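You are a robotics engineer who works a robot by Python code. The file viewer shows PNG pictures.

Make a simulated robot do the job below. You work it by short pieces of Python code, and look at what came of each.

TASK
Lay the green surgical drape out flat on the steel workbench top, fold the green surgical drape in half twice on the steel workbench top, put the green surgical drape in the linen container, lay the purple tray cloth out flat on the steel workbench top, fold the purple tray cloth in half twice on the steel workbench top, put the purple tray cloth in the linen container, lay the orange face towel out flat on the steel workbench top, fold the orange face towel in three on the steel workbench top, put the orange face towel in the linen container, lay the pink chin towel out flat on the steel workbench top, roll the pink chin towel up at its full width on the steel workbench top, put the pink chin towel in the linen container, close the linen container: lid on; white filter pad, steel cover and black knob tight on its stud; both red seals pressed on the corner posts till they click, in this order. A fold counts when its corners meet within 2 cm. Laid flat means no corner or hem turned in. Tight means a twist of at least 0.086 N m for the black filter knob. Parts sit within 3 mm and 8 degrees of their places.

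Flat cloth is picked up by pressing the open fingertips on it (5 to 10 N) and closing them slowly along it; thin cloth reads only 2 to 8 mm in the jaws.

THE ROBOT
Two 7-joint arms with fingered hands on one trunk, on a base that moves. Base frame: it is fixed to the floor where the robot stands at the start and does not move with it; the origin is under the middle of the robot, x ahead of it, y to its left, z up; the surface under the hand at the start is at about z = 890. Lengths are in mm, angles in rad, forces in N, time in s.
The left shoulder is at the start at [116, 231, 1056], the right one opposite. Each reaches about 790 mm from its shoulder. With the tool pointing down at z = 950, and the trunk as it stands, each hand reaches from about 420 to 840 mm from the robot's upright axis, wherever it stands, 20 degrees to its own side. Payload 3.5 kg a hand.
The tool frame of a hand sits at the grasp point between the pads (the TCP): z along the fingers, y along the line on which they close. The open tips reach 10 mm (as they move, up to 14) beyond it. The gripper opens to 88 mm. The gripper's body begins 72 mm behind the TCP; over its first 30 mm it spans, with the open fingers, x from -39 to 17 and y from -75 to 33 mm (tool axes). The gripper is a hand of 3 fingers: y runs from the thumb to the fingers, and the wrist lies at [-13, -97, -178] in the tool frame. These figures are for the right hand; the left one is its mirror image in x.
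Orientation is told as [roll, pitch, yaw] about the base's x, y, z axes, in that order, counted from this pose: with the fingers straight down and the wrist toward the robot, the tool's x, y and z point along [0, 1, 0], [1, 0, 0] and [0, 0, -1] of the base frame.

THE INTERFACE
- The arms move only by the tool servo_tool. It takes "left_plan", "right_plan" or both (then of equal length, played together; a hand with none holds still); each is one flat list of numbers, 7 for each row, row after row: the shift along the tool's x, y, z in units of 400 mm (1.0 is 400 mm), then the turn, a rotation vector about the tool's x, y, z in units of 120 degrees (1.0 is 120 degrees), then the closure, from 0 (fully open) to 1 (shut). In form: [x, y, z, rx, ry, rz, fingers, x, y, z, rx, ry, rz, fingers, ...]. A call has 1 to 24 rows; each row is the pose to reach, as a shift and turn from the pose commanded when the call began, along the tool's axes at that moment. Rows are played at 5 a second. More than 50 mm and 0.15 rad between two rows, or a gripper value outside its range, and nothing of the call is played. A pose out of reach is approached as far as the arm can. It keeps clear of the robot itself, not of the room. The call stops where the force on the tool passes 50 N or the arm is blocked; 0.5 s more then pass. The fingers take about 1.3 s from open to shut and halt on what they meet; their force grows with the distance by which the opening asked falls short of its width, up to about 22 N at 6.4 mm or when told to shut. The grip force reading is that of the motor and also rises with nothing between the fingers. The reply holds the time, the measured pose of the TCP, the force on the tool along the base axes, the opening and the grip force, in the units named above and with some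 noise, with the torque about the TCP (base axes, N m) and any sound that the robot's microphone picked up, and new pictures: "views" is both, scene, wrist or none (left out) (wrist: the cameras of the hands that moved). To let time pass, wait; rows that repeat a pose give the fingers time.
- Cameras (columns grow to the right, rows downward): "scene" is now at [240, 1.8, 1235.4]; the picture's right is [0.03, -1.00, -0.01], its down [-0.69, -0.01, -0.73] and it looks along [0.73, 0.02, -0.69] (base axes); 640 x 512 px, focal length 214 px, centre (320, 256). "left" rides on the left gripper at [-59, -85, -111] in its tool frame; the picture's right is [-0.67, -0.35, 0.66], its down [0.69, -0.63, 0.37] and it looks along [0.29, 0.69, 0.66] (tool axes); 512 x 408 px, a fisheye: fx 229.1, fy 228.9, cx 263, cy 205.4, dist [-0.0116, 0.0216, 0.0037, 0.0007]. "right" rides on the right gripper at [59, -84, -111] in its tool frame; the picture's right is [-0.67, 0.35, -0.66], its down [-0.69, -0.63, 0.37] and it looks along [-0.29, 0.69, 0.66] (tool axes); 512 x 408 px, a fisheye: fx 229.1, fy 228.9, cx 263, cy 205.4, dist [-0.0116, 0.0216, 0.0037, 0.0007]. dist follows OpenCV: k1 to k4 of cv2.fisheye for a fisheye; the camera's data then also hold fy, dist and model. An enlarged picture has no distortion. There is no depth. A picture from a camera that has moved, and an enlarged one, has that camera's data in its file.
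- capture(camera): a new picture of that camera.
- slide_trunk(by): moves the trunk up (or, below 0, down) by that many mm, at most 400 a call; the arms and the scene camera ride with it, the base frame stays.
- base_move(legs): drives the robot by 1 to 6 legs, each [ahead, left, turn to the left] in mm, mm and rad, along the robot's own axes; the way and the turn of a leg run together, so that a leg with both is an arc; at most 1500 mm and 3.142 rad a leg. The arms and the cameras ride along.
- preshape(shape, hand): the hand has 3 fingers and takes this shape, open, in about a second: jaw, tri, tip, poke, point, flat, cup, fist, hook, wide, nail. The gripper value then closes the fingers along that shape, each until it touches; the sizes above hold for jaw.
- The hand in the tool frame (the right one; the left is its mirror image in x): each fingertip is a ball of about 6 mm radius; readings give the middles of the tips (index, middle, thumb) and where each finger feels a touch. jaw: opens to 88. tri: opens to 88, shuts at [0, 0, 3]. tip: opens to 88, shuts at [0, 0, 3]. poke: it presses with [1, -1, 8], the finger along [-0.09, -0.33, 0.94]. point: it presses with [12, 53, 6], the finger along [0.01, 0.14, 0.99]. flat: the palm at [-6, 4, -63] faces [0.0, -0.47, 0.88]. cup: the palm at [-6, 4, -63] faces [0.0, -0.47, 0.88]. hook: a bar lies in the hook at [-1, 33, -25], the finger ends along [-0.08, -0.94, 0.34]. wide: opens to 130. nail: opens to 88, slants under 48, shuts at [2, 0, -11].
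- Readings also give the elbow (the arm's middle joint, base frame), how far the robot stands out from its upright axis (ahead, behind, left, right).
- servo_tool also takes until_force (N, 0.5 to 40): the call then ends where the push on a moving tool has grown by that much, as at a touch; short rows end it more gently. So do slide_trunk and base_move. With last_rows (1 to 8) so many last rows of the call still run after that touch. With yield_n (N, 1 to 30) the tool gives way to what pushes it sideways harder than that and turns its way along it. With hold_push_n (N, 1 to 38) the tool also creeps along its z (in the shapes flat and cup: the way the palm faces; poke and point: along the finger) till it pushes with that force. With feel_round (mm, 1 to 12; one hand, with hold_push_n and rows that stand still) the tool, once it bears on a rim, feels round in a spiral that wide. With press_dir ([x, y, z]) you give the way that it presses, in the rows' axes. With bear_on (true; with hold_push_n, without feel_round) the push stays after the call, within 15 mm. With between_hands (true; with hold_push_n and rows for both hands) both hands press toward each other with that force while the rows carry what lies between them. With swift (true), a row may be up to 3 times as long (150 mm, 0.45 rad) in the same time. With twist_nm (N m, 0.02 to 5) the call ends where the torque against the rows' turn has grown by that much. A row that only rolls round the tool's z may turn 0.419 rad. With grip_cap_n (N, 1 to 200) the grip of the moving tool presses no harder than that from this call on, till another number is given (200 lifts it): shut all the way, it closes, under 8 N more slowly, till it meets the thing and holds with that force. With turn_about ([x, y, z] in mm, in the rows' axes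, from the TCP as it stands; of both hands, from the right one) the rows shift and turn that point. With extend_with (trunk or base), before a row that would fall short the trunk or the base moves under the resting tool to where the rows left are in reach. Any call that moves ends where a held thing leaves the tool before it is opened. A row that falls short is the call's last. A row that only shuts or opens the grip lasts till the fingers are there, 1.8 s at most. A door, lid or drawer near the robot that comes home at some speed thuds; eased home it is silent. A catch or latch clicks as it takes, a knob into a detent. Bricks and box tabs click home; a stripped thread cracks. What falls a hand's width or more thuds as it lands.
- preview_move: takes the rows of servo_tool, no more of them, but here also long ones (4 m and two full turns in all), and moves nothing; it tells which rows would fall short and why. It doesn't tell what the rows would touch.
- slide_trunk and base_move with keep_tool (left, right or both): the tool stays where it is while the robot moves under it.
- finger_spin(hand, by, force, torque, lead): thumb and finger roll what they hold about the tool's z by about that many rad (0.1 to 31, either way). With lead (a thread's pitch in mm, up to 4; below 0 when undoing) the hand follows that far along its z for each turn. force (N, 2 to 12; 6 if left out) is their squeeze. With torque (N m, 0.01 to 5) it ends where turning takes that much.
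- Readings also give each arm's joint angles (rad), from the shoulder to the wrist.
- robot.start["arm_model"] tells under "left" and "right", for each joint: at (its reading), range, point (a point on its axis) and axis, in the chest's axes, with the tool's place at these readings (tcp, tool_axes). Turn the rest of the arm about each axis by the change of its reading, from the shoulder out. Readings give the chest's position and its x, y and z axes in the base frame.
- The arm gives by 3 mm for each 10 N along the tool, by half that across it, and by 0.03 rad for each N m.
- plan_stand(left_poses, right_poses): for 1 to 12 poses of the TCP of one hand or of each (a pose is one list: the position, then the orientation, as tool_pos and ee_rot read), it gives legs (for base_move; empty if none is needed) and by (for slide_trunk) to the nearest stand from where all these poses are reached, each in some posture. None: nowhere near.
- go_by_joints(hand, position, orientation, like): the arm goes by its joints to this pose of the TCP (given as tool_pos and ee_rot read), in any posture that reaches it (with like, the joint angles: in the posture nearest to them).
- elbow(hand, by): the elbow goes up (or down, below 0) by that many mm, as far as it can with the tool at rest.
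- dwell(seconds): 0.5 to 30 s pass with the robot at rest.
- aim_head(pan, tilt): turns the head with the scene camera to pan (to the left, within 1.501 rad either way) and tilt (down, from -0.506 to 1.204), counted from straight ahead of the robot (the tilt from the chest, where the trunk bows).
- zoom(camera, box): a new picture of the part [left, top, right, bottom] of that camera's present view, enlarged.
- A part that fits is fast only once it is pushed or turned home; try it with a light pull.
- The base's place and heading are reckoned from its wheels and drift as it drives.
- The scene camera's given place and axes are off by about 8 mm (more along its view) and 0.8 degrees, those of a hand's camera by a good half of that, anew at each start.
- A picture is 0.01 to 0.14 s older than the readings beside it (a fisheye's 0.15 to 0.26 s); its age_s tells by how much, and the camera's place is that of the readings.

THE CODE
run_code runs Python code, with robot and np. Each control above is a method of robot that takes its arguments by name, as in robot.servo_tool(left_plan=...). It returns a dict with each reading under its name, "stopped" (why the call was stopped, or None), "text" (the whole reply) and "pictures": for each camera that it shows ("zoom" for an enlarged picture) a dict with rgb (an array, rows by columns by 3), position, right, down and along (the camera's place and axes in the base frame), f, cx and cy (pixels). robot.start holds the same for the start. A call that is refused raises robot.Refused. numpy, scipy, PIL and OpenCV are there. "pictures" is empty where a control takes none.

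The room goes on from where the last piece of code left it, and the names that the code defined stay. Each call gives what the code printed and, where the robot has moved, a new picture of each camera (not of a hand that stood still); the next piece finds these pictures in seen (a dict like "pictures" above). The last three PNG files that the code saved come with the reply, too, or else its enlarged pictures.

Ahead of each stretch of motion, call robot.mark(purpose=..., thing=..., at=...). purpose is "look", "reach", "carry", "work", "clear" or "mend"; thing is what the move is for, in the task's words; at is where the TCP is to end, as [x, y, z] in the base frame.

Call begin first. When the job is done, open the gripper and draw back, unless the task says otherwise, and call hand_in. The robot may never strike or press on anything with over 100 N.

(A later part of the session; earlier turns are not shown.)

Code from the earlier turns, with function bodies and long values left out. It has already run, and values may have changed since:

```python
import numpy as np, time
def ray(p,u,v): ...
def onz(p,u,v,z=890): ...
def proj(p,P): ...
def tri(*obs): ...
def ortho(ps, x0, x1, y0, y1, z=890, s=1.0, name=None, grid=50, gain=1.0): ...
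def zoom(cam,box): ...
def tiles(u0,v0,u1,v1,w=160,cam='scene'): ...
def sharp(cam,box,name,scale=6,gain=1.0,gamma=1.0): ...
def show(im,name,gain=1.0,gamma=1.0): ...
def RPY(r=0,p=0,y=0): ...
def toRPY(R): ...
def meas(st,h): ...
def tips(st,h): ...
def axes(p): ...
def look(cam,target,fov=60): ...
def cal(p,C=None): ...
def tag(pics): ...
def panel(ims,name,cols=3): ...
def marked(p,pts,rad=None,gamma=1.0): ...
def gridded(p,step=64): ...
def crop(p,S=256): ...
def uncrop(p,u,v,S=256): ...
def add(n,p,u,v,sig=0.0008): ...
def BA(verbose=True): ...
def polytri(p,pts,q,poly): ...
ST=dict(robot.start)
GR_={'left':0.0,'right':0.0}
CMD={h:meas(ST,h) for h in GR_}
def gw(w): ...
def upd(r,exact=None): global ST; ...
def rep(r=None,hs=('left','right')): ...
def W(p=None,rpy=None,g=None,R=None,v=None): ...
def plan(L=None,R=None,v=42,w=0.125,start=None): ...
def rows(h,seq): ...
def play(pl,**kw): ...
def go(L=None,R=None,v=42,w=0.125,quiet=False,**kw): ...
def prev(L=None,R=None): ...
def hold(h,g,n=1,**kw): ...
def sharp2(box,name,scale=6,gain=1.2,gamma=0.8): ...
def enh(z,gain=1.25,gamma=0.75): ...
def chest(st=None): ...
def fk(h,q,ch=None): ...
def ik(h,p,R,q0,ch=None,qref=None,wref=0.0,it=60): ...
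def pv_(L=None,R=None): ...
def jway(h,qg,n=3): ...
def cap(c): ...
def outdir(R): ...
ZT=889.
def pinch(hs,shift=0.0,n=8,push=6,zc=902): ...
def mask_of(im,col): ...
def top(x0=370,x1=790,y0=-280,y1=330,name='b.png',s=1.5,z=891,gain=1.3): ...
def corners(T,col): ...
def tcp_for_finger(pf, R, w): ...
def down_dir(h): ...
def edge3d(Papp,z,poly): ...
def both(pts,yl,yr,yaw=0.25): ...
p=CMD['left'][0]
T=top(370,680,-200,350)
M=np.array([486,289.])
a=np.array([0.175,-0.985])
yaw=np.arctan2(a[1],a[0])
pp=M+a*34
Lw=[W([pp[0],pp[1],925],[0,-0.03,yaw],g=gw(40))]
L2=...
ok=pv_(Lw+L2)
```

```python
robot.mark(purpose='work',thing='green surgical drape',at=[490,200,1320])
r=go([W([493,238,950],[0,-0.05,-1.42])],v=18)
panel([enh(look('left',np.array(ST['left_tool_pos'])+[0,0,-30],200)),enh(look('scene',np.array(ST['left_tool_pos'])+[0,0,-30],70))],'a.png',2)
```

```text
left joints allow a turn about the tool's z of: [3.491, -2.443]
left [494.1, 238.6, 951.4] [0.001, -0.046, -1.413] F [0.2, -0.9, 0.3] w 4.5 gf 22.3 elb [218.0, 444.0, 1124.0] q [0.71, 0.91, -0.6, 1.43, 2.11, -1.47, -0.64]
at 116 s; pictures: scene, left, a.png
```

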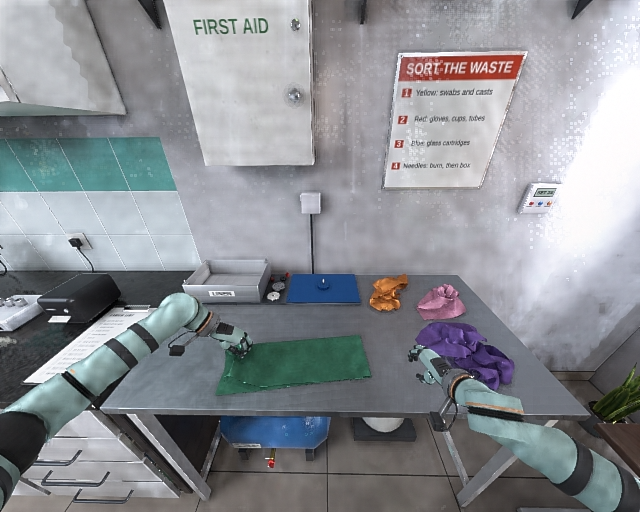

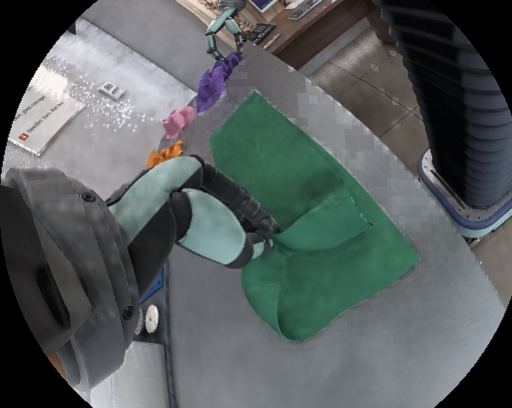

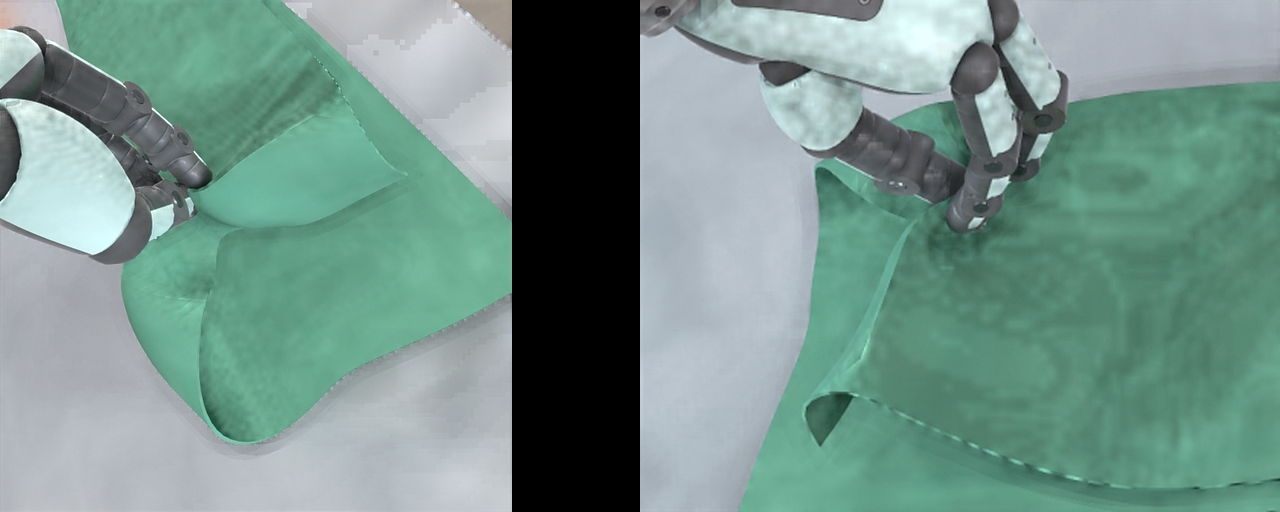

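```python
T=top(370,680,-200,380);c0=corners(T,'green')
zl=cap('left');print(onz(cal(zl),420,259,891),onz(cal(zl),350,298,891),onz(cal(zl),292,340,895))
```

```text
{'NL': [417.0, 290.0], 'NR': [468.0, -133.0], 'FL': [550.0, 315.0], 'FR': [616.0, -119.0]} area 62058
[416.4 289.7 891. ] [476.8 287.7 891. ] [536.6 301.4 895. ]
at 116 s; pictures: b.png
```

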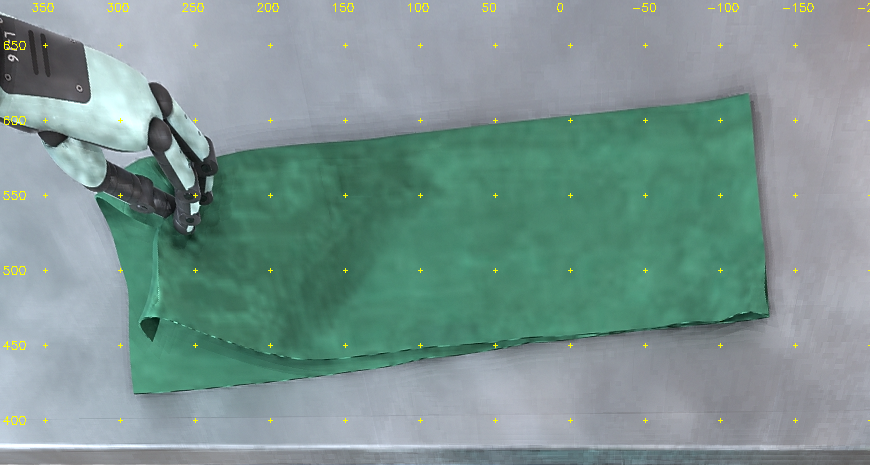

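```python
yaw=-1.41
Lw=[W([494,254,932],[0,0.45,yaw]),W([494,254,910],[0,0.4,yaw],v=10),W([494,251,904],[0,0.0,yaw],v=10)]
ok=pv_(Lw);print(ok)
if ok[0]:
    robot.mark(purpose='mend',thing='green surgical drape',at=[494,251,904])
    r=go(Lw,v=16)
    T=top(370,680,50,380,s=2)
    panel([enh(look('left',np.array(ST['left_tool_pos'])+[0,10,-10],220))],'a.png',1)
```

```text
(True, 11, 'every row is in reach')
left joints allow a turn about the tool's z of: [3.316, -3.491]
left [495.0, 251.8, 904.5] [0.004, 0.005, -1.404] F [0.8, -0.1, 0.2] w 4.5 gf 21.8 elb [218.0, 436.0, 1113.0] q [0.69, 0.86, -0.64, 1.34, 2.04, -1.43, -0.73]
at 118 s; pictures: scene, left, b.png, a.png
```

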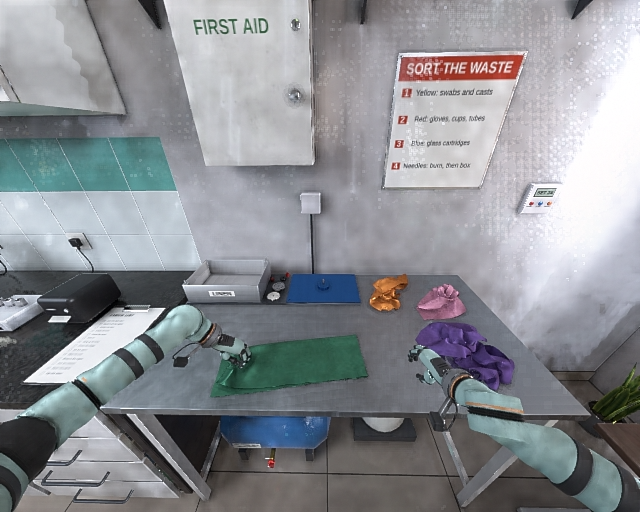

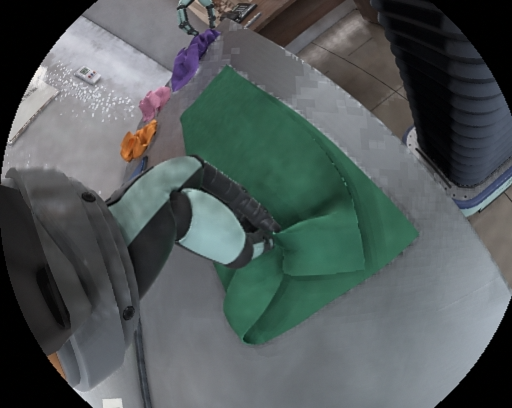

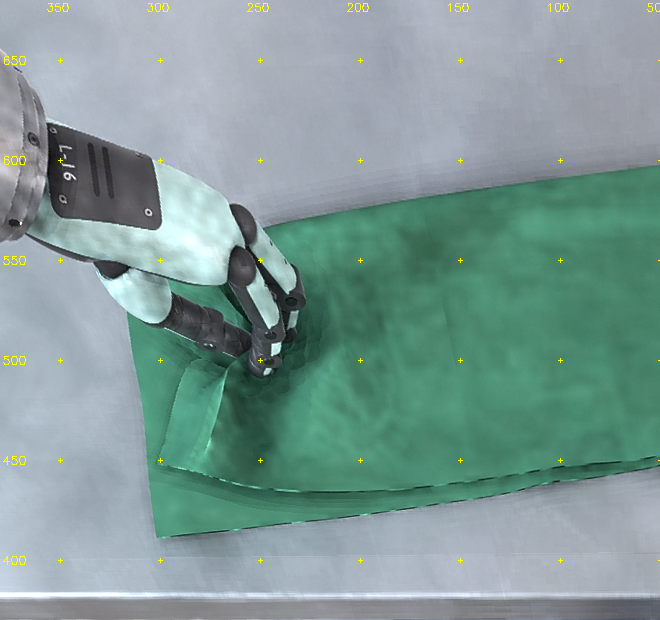

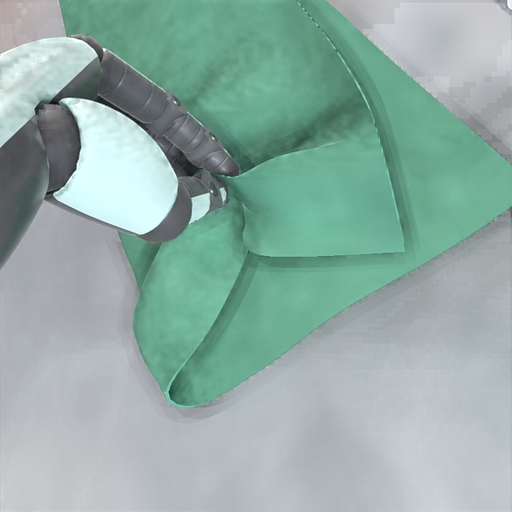

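```python
r=go([W([487,258,903.5])],v=10,quiet=True)
p0,R_=CMD['left'];a3=R_[:,1].copy();a3[2]=0
pl={'left':[(p0,R_,1.0)]*2+[(p0-a3*18*(i+1)/7,R_,1+(gw(42)-1)*(i+1)/7) for i in range(7)]+[(p0-a3*18,R_,gw(42))]}
r=play(pl,hold_push_n=1.5);rep(r,['left'])
T=top(370,680,-180,380,s=1.6)
panel([enh(look('left',np.array(ST['left_tool_pos'])+[0,10,-10],220))],'a.png',1)
```

```text
left joints allow a turn about the tool's z of: [3.316, -3.665]
left [485.2, 275.9, 901.9] [0.005, 0.006, -1.401] F [0.3, 0.1, 0.8] w 44.5 gf 12.5 elb [203.0, 448.0, 1116.0] q [0.64, 0.91, -0.61, 1.35, 2.07, -1.44, -0.77]
at 123 s; pictures: scene, left, b.png, a.png
```

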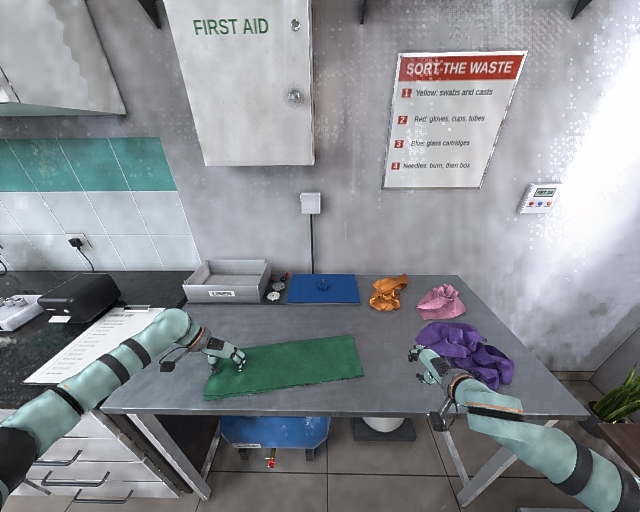

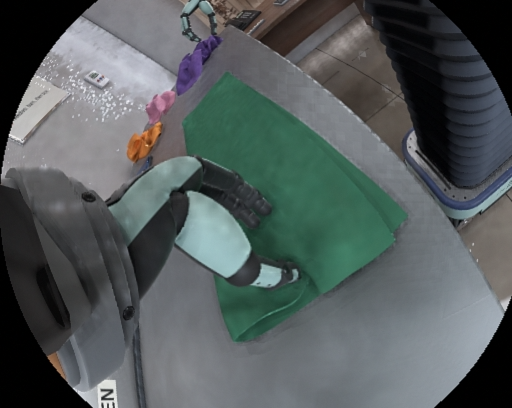

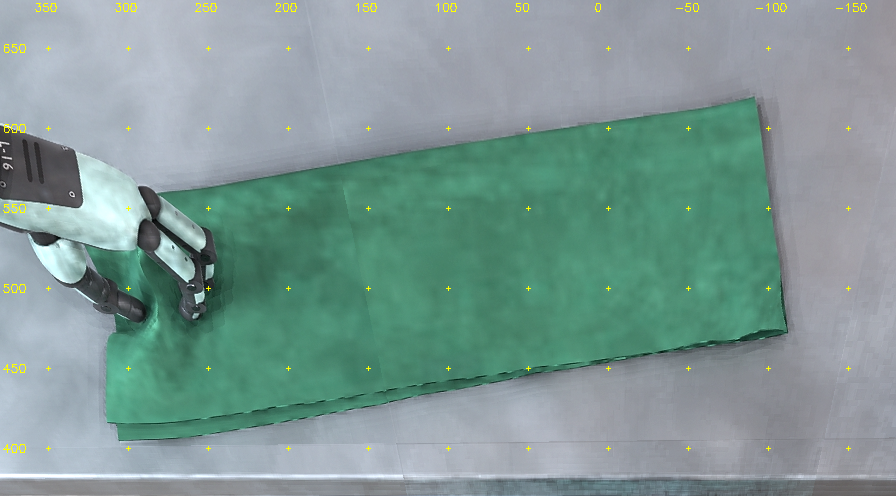

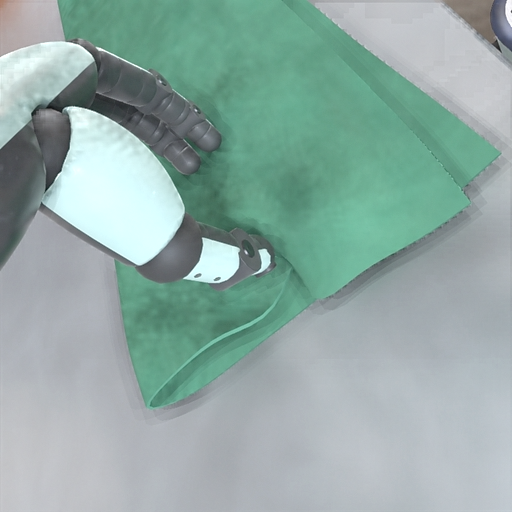

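```python
pf0=tips(ST,'left')[:2].mean(0);print(pf0)
path=[(pf0,0.0,-1.40),(pf0,0.25,-1.40),(np.array([443,238,pf0[2]]),0.25,-1.23),(np.array([395,214,pf0[2]]),0.25,-1.05)]
Lw=[W(tcp_for_finger(pf,RPY(0,pi_,y),42),[0,pi_,y]) for pf,pi_,y in path[1:]]
ok=pv_(Lw);print(ok)
if ok[0]:
    robot.mark(purpose='work',thing='green surgical drape',at=Lw[-1]['p'].tolist())
    r=go(Lw,v=9,hold_push_n=2.5,press_dir=down_dir('left'))
    T=top(290,680,-180,380,s=1.6)
    panel([enh(look('left',np.array([370,260,885.]),200))],'a.png',1)
```

```text
[491.8 249.4 898.9]
(True, 6, 'every row is in reach')
left joints allow a turn about the tool's z of: [4.363, -2.443]
left [381.8, 237.9, 907.3] [-0.001, 0.248, -1.054] F [0.3, 0.1, 3.1] w 41.0 gf 0.1 elb [163.0, 487.0, 1137.0] q [0.55, 1.11, -0.78, 1.99, 1.57, -1.31, 0.16]
at 127 s; pictures: scene, left, b.png, a.png
```

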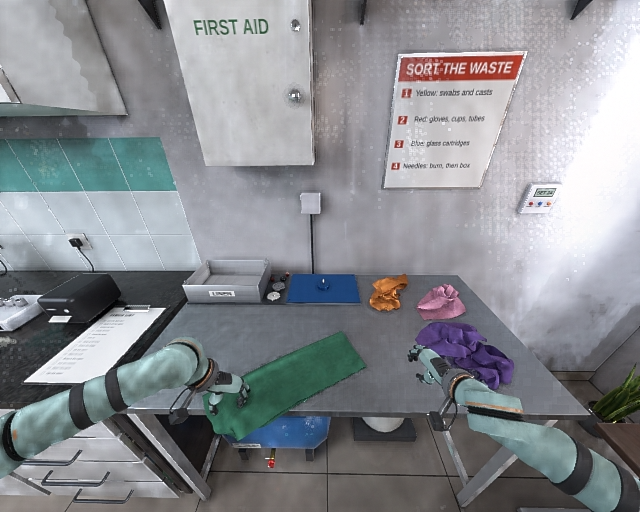

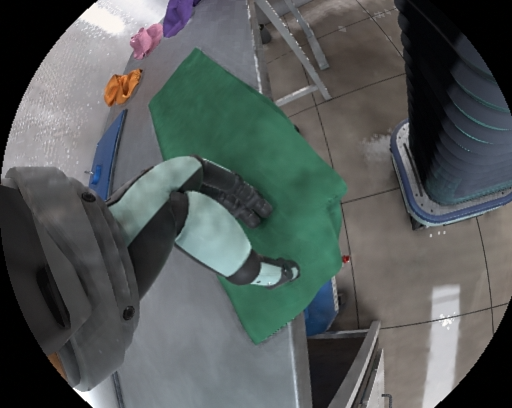

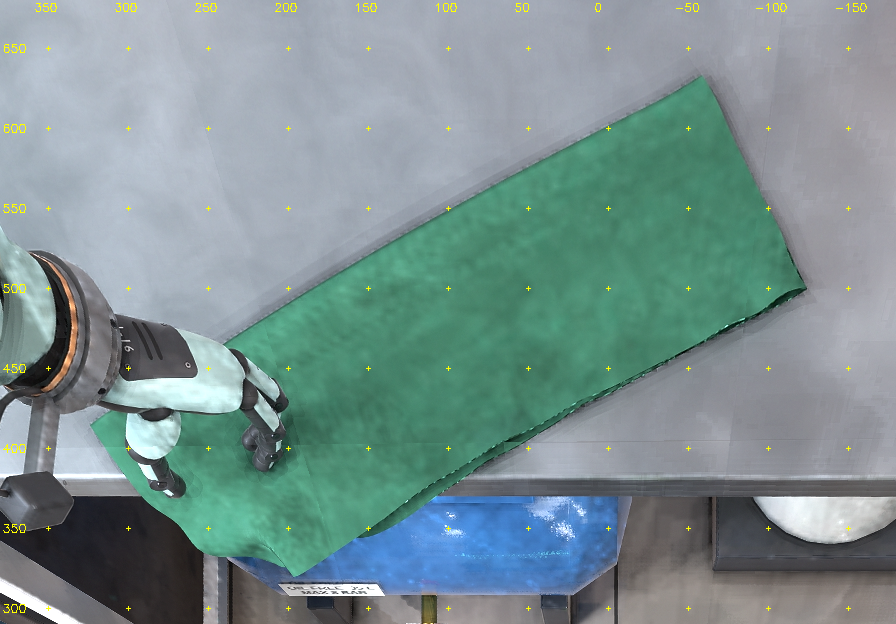

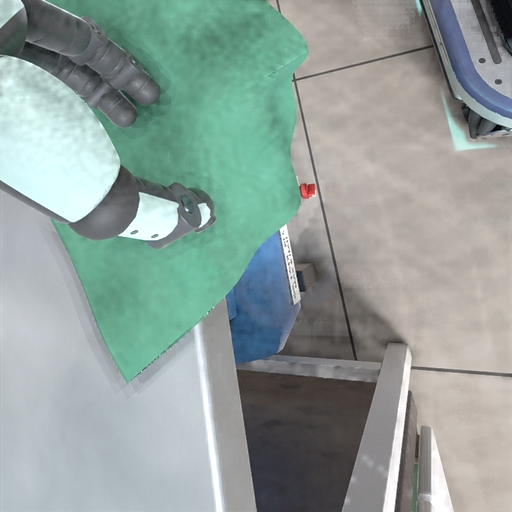

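```python
p=CMD['left'][0]
Lw=[W(p+[-3,4,28]),W([345,290,935],[0,-0.3,-0.95]),W([330,308,915],[0,-0.8,-0.85],g=gw(36))]
ok=pv_(Lw+[W([366,265,884])]);print(ok)
if ok[0]:
    robot.mark(purpose='reach',thing='green surgical drape',at=[366,265,884])
    r=go(Lw)
    T=top(290,520,100,380,s=2.5)
    zl=look('left',np.array([360,265,880.]),190)
    panel([enh(zl)],'a.png',1)
```

```text
(True, 12, 'every row is in reach')
left joints allow a turn about the tool's z of: [3.316, -1.92]
left [329.6, 308.7, 914.6] [-0.005, -0.801, -0.844] F [0.5, -0.6, -0.1] w 35.7 gf 0.1 elb [-66.0, 436.0, 1043.0] q [-0.38, 0.72, 0.09, 1.8, 2.55, -1.0, -1.42]
at 130 s; pictures: scene, left, b.png, a.png
```

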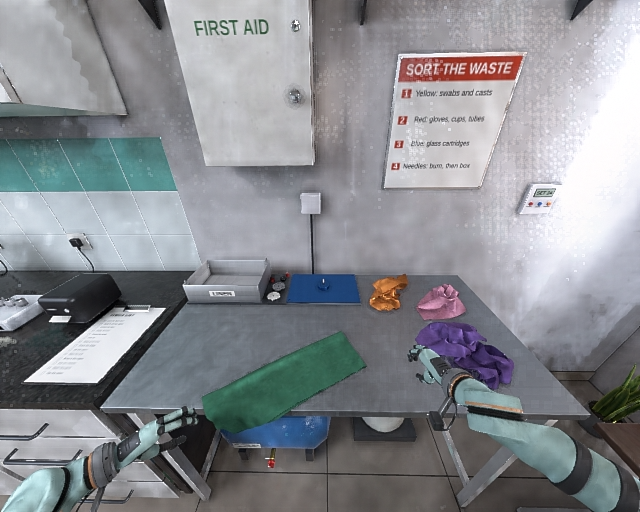

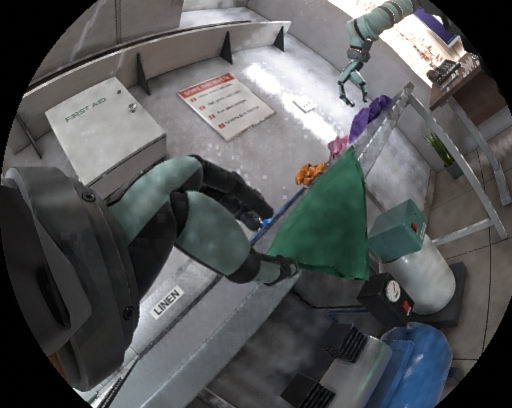

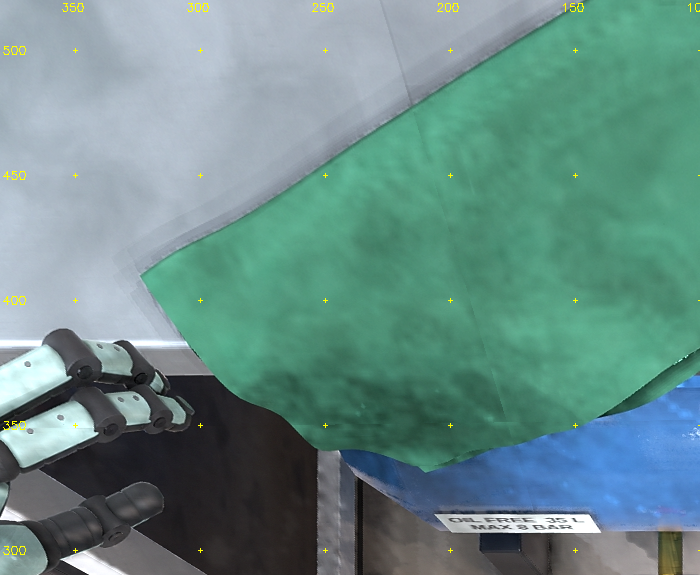

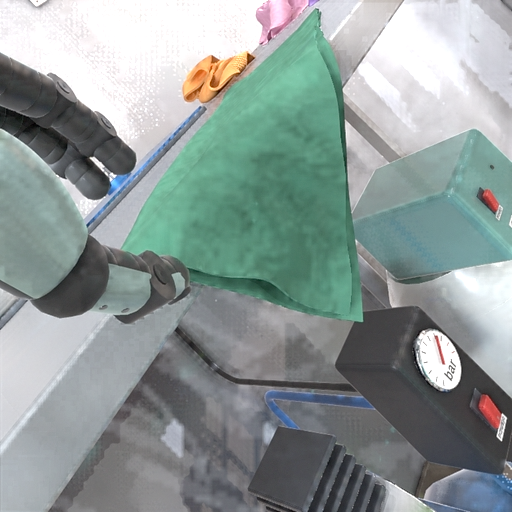

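```python
pt=[(150,262),(190,272),(230,277),(265,281),(300,305),(350,318)];pb=[(150,270),(190,283),(240,292),(290,308),(362,321)]
for x,y in((380,302),(370,294),(362,285),(355,268),(341,252),(338,230),(332,209)): print(edge3d([x,y,891],zl,pt),edge3d([x,y,891],zl,pb)[0])
```

```text
(array([375.9, 296.6, 892.8]), [4.6, 4.6]) [377.4 298.2 890.2]
(array([370.4, 294.4, 890.2]), [0.0, 0.0]) [371.8 296.  886.9]
(array([366.4, 289.9, 881. ]), [0.1, 0.1]) [368.1 291.8 876.8]
(array([365.5, 279.2, 866. ]), [0.0, 0.0]) [367.6 281.5 861. ]
(array([357.3, 269.4, 849.8]), [0.0, 0.0]) [360.3 272.6 842.4]
(array([364.9, 256.5, 822.2]), [0.1, 0.1]) [365.5 257.1 820.4]
(array([367.9, 241.8, 801.2]), [2.1, 2.1]) [367.2 241.4 798.6]
at 130 s; pictures: none, as the robot has not moved
```

```python
def tcp_for_thumb(pt,R,w): return np.array(pt,float)-R@np.array([0,-(w/2+6.5),2.3])
Rm=RPY(0,-0.8,-1.15)
Lw=[W(tcp_for_thumb([371,314,866],Rm,44),R=Rm,g=gw(44)),W(tcp_for_thumb([373,273,866],Rm,44),v=12),W(tcp_for_thumb([365,271,876],Rm,30),g=gw(30),v=10),W(tcp_for_thumb([356,272,884],Rm,14),g=gw(14),v=10)]
ok=pv_(Lw);print(ok,[w['p'] for w in Lw])
if ok[0]:
    r=go(Lw,until_force=8)
    zl=look('left',np.array([360,268,885.]),170)
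    panel([enh(zl),enh(look('scene',np.array([360,268,885.]),60))],'a.png',2)
```

```text
(True, 10, 'every row is in reach') [array([378.4, 297.4, 888. ]), array([380.4, 256.4, 888. ]), array([370.4, 258.8, 893. ]), array([359.2, 264.9, 895.3])]
left joints allow a turn about the tool's z of: [3.142, -1.047]
left [359.4, 264.9, 893.6] [-0.006, -0.794, -1.142] F [0.0, 1.3, -0.1] w 15.8 gf 13.9 elb [12.0, 432.0, 1018.0] q [-0.1, 0.69, -0.04, 1.58, 2.56, -1.33, -1.31]
at 136 s; pictures: scene, left, a.png
```

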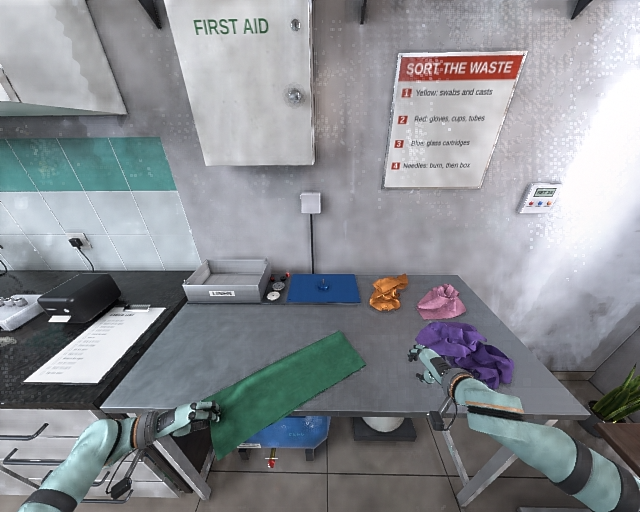

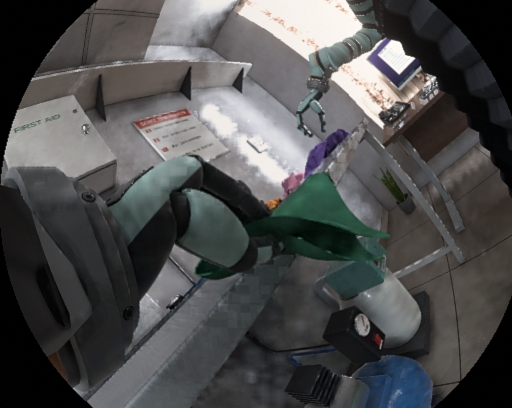

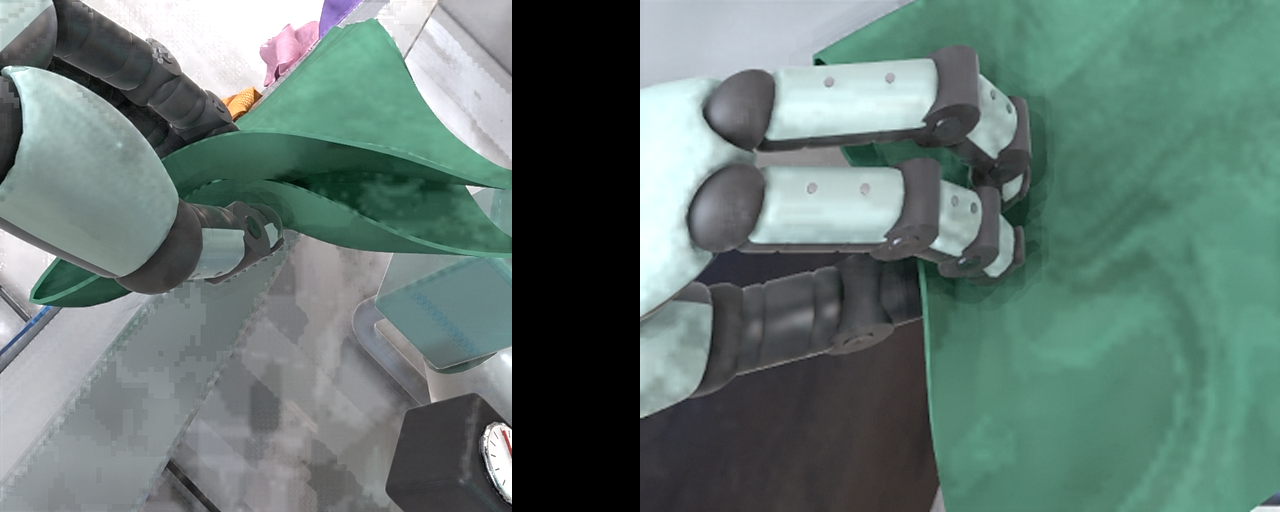

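```python
p,R_=CMD['left']
r=go([W(p+R_[:,2]*3,g=gw(8)),W(g=1.0),W(),W()],grip_cap_n=13)
r=hold('left',1.0,n=2)
Lw=[W([365,275,925],[0,-0.65,-1.15]),W([430,325,965],[0,-0.4,-1.3]),W([500,345,975],[0,-0.3,-1.5])]
L2=[W([500,250,1060],[0,-0.1,-1.5]),W([500,100,1070],[0,0.1,-1.5]),W([500,-45,915],[0,0.35,-1.5])]
ok=pv_(Lw+L2);print(ok)
if ok[0]:
    robot.mark(purpose='work',thing='green surgical drape',at=[500,345,975])
    r=go(Lw,v=24)
    T=top(370,680,-150,420,s=1.5)
```

```text
left joints allow a turn about the tool's z of: [3.142, -1.047]
left [360.0, 262.0, 892.0] [-0.006, -0.794, -1.142] F [-0.5, 0.1, -0.6] w 0.1 gf 12.8 elb [13.0, 430.0, 1016.0] q [-0.1, 0.68, -0.04, 1.58, 2.55, -1.33, -1.31] 
left joints allow a turn about the tool's z of: [3.142, -1.047]
left [360.0, 262.0, 892.0] [-0.006, -0.794, -1.142] F [0.3, -0.2, -0.3] w 0.1 gf 12.9 elb [13.0, 430.0, 1016.0] q [-0.1, 0.68, -0.04, 1.58, 2.55, -1.33, -1.31] 
(True, 21, 'every row is in reach')
left joints allow a turn about the tool's z of: [0.873, -3.142]
left [499.8, 344.8, 974.5] [-0.007, -0.299, -1.5] F [0.0, -0.3, -0.4] w 0.1 gf 13.4 elb [219.0, 450.0, 1134.0] q [0.73, 0.93, -0.41, 0.97, 2.58, -1.89, -0.96]
at 141 s; pictures: scene, left, b.png
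```

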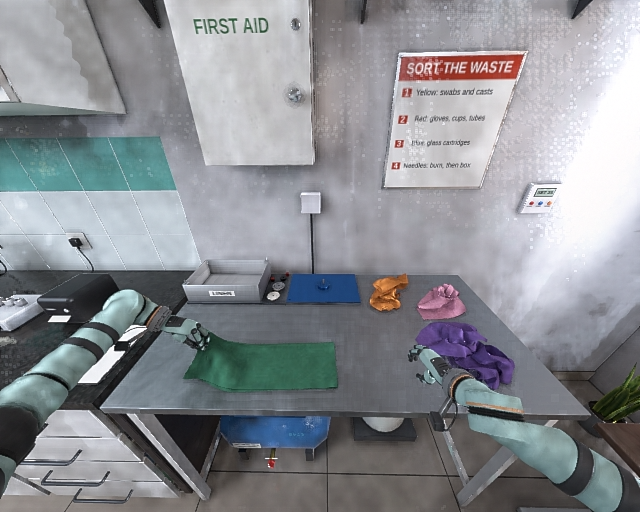

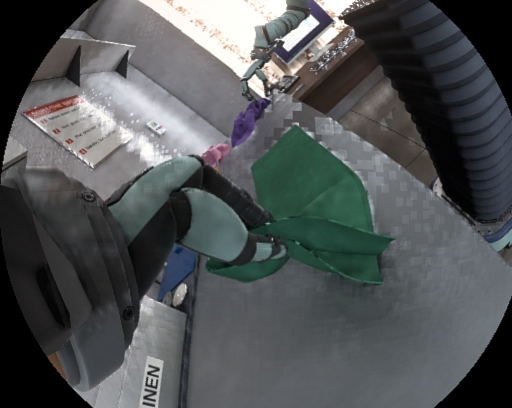

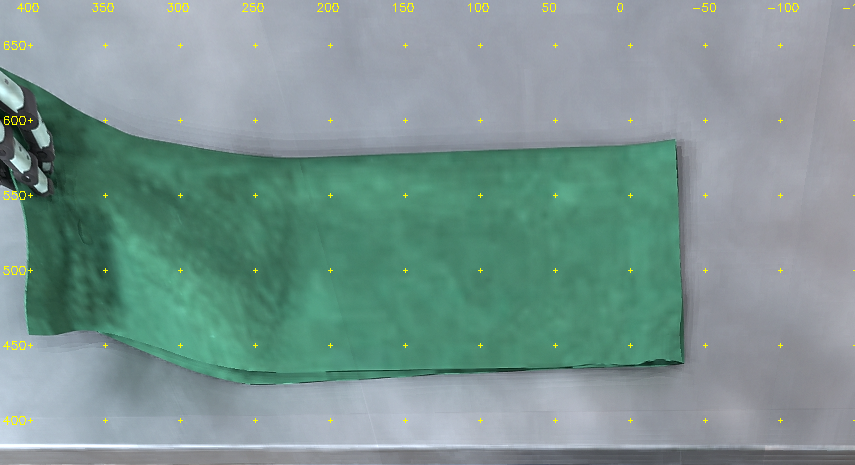

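```python
Lw=[W([503,290,1035],[0,-0.2,-1.52]),W([510,180,1065],[0,0.0,-1.53]),W([517,70,1020],[0,0.2,-1.53]),W([523,0,945],[0,0.4,-1.53])]
ok=pv_(Lw+[W([523,-18,912])]);print(ok)
if ok[0]:
    robot.mark(purpose='work',thing='green surgical drape',at=[523,-18,912])
    r=go(Lw,v=28)
    T=top(370,680,-150,300,s=1.8)
    zl=look('left',np.array([490,-20,900.]),240);zr=look('right',np.array([510,-20,900.]),150)
    panel([enh(zl),enh(zr)],'a.png',2)
```

```text
(True, 12, 'every row is in reach')
left joints allow a turn about the tool's z of: [0.349, -2.443]
left [522.2, -1.2, 944.4] [-0.007, 0.399, -1.528] F [0.2, -0.2, 0.2] w 0.1 gf 12.7 elb [328.0, 219.0, 1166.0] q [1.26, 0.26, -1.03, 0.96, 1.78, -1.62, -0.19]
at 146 s; pictures: scene, left, b.png, a.png
```

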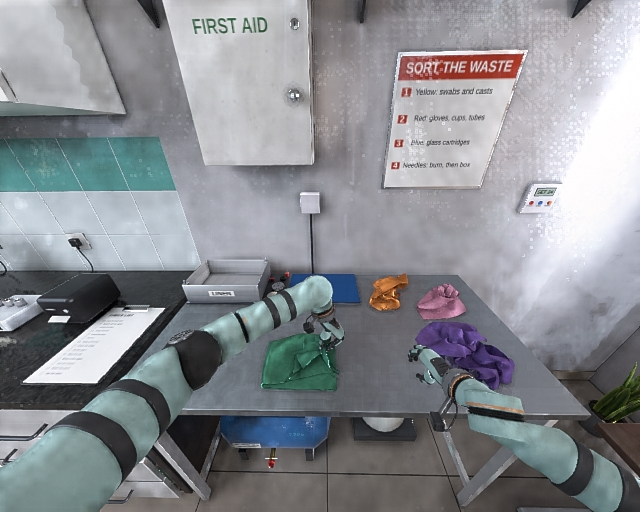

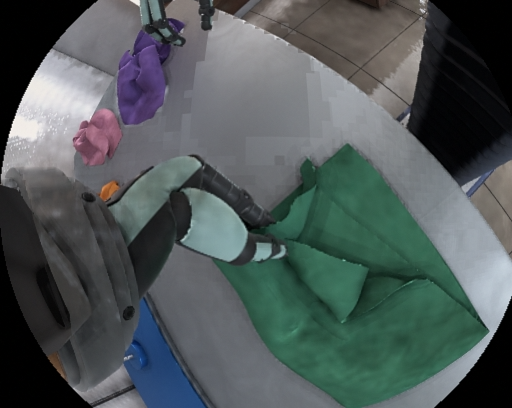

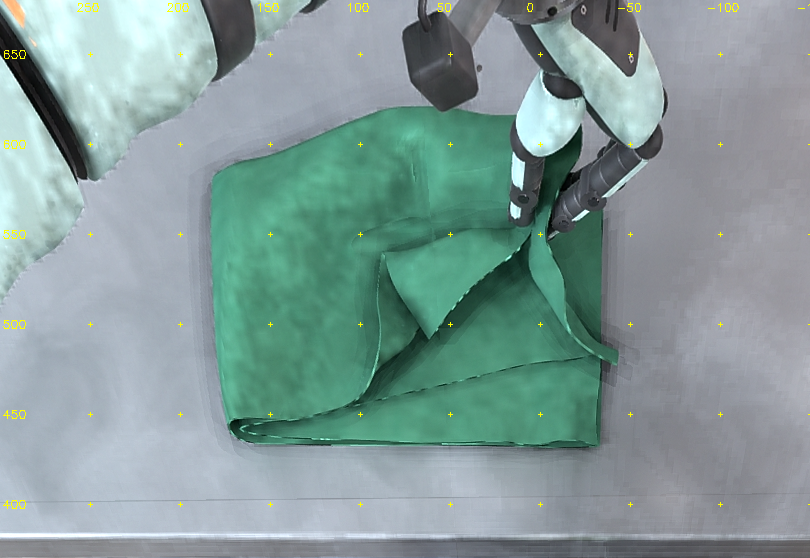

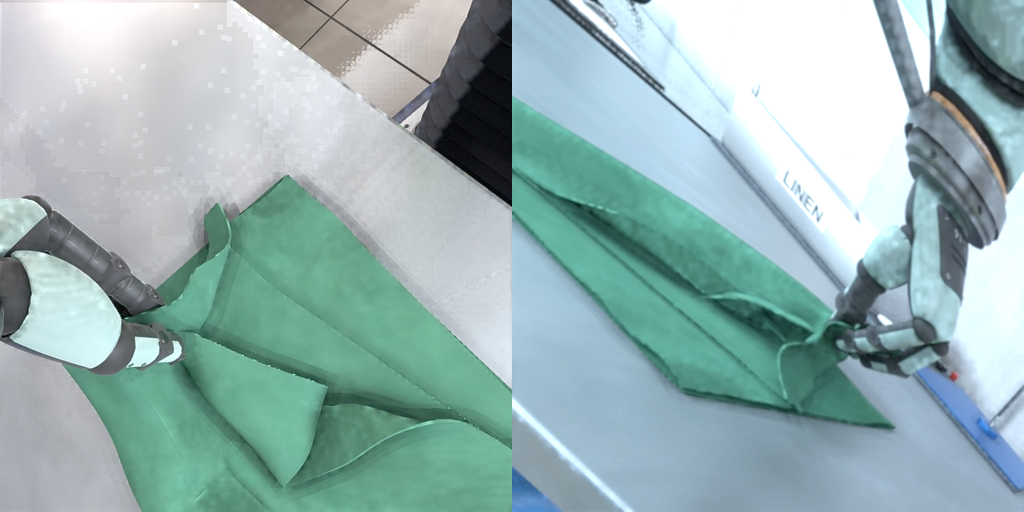

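```python
P=np.array([490,30,920.])
H1=sharp2([265,335,345,395],'b.png',10)
zl=look('left',P,170);zr=look('right',P,110)
panel([enh(zl),enh(zr)],'a.png',2)
```

```text
at 146 s; pictures: b.png, a.png
```

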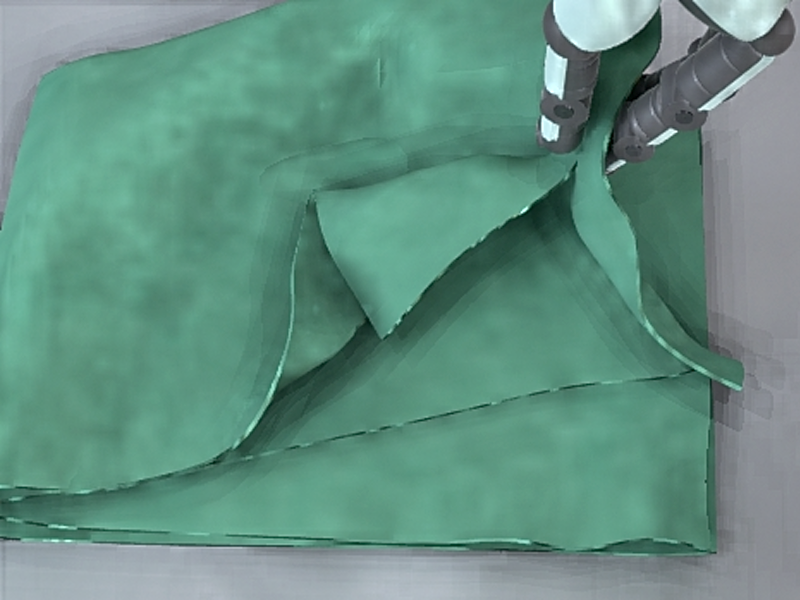

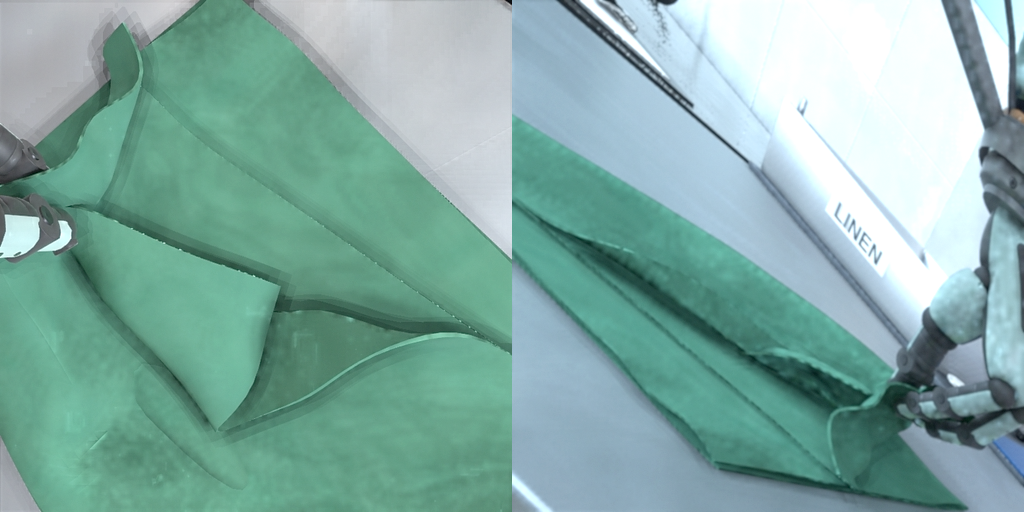

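```python
q=cal(H1)
print('outer',tri((q,383,340),(cal(zl),280,286)),'fold',tri((q,315,194),(cal(zl),220,430)),'inner',tri((q,742,388),(cal(zl),123,22)),'touch',tri((q,695,371),(cal(zl),140,85)))
polytri(H1,[(420,298),(470,250),(530,205),(570,172)],zl,[(280,286),(200,255),(130,225),(80,206)])
polytri(H1,[(350,290),(325,240)],zl,[(280,286),(268,340),(250,395),(220,430)]);
```

```text
outer (array([487. ,  60.2, 897.4]), [0.3, 0.3]) fold (array([532.8,  85.5, 899.7]), [0.3, 0.3]) inner (array([466.4, -42.1, 910.1]), [0.7, 0.7]) touch (array([479.5, -27.4, 893.8]), [2.3, 2.3])
(420, 298) [490.8  49.5 911.5] [0.1, 0.1]
(470, 250) [497.6  35.1 923.7] [0.1, 0.1]
(530, 205) [506.3  17.9 931.9] [0.0, 0.0]
(570, 172) [512.7   6.3 938.1] [0.0, 0.0]
(350, 290) [501.6  71.4 898.7] [0.0, 0.0]
(325, 240) [515.1  80.1 902.5] [0.0, 0.0]
at 146 s; pictures: none, as the robot has not moved
```

```python
robot.mark(purpose='work',thing='green surgical drape',at=[523,-18,911])
r=go([W([506,-10,928],[0,0.35,-1.53]),W([512,-16,915],v=10),W([522,-19,911],[0,0.25,-1.53],v=10)],v=14)
robot.mark(purpose='clear',thing='green surgical drape',at=[520,130,950])
r=go([W([522,-23,914],g=gw(24)),W(),W([522,-34,930],v=12),W([522,-10,965]),W([520,140,950],[0,0.1,-1.3],g=gw(16))])
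T=top(370,680,-150,300,s=2.2)
zr=look('right',np.array([490,20,900.]),110);zl=look('left',np.array([490,20,900.]),170)
panel([enh(zl),enh(zr)],'a.png',2)
```

```text
left joints allow a turn about the tool's z of: [0.349, -2.443]
left [521.2, -18.5, 911.0] [-0.006, 0.252, -1.529] F [-0.2, 0.3, 1.8] w 0.1 gf 13.2 elb [317.0, 221.0, 1139.0] q [1.17, 0.22, -0.97, 0.92, 1.73, -1.45, -0.35] 
left joints allow a turn about the tool's z of: [1.222, -2.269]
left [519.0, 140.4, 950.2] [-0.006, 0.101, -1.304] F [0.3, 0.2, -0.1] w 16.2 gf 0.2 elb [275.0, 381.0, 1136.0] q [0.93, 0.72, -0.81, 1.4, 1.84, -1.41, -0.26]
at 150 s; pictures: scene, left, b.png, a.png
```

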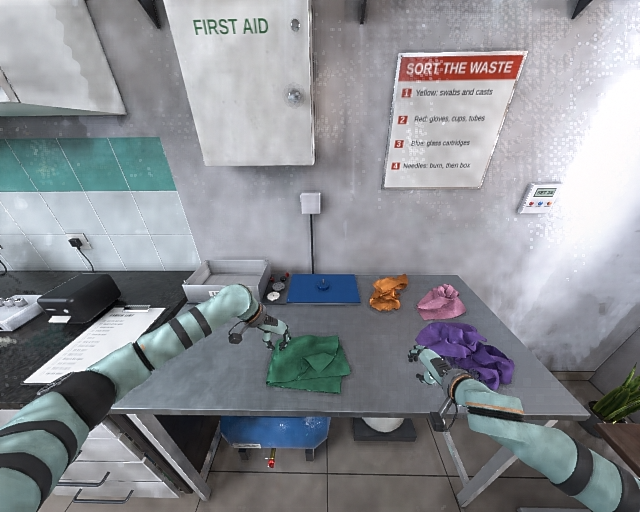

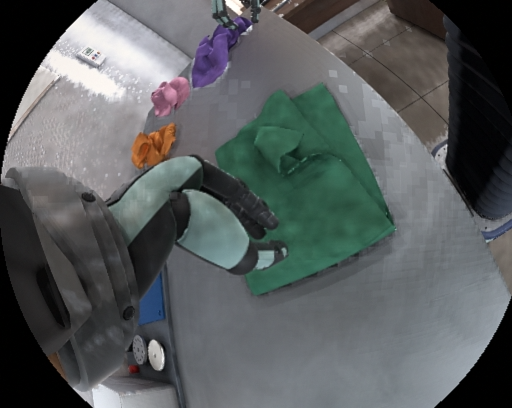

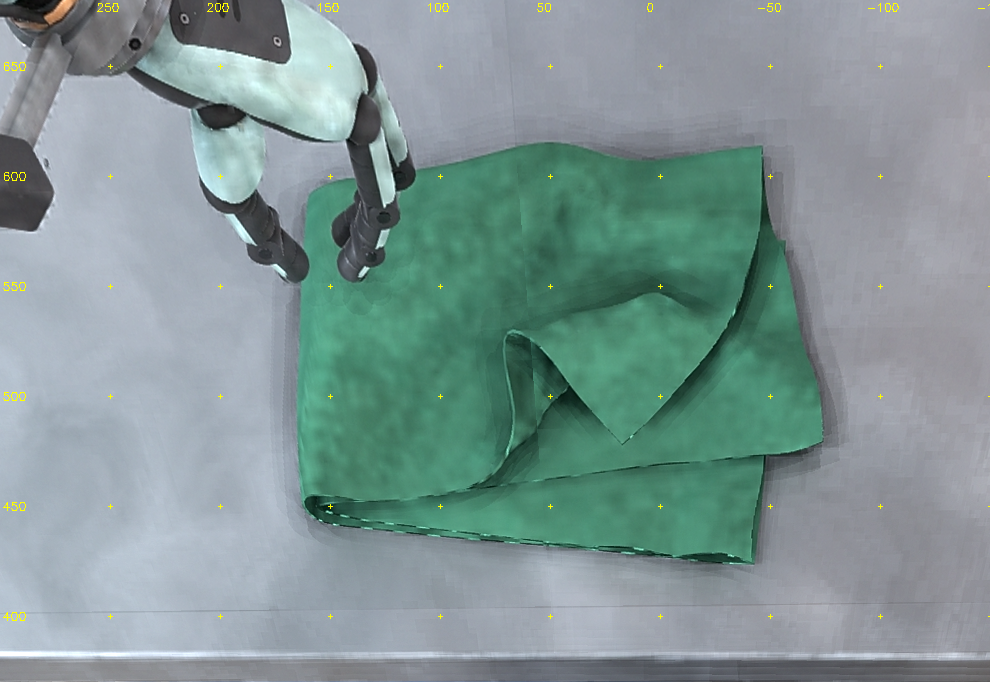

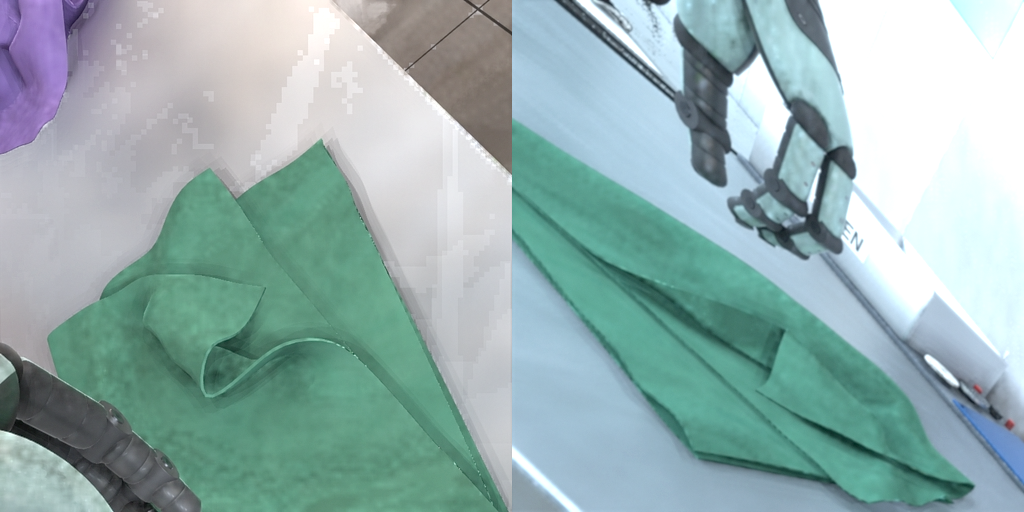

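```python
def drag(h,pts,yaws,w=30,pitch=0.22,push=2.5,zc=ZT+6+9,via=None,v=10):
    """press the two fingertips at pts[0] and draw them through the other points"""
    Rs=[RPY(0,pitch,y) for y in yaws];P=[tcp_for_finger([x,y,zc],R,w) for (x,y),R in zip(pts,Rs)]
    ap=(via or [])+[W(P[0]+[0,0,22],R=Rs[0],g=gw(w)),W(P[0],v=14)]
    key='L' if h=='left' else 'R'
    ok=pv_(**{key:ap+[W(p,R=R) for p,R in zip(P[1:],Rs[1:])]})
    if not ok[0]: print(ok);return None
    go(**{key:ap},quiet=True)
    pl=plan(**{key:[W(p,R=R) for p,R in zip(P[1:],Rs[1:])]},v=v)
    pl[h]=[(CMD[h][0],CMD[h][1],gw(w))]*4+pl[h]
    r=play(pl,hold_push_n=push,press_dir=down_dir(h));rep(r,[h]);return r
robot.mark(purpose='mend',thing='green surgical drape',at=[372,-5,907])
r=drag('left',[(459,-21),(425,-17),(393,-6)],[-0.1,-0.25,-0.42],w=34,zc=ZT+6+7,via=[W([480,50,960],[0,0.15,-0.6])])
T=top(320,640,-150,260,s=2)
```

```text
left joints allow a turn about the tool's z of: [2.793, -0.873]
left [372.2, 3.1, 908.0] [-0.003, 0.22, -0.418] F [0.6, 0.2, 2.9] w 34.8 gf 0.0 elb [280.0, 320.0, 1099.0] q [0.94, 0.51, -1.21, 1.93, 1.16, -1.73, 1.63]
at 156 s; pictures: scene, left, b.png
```

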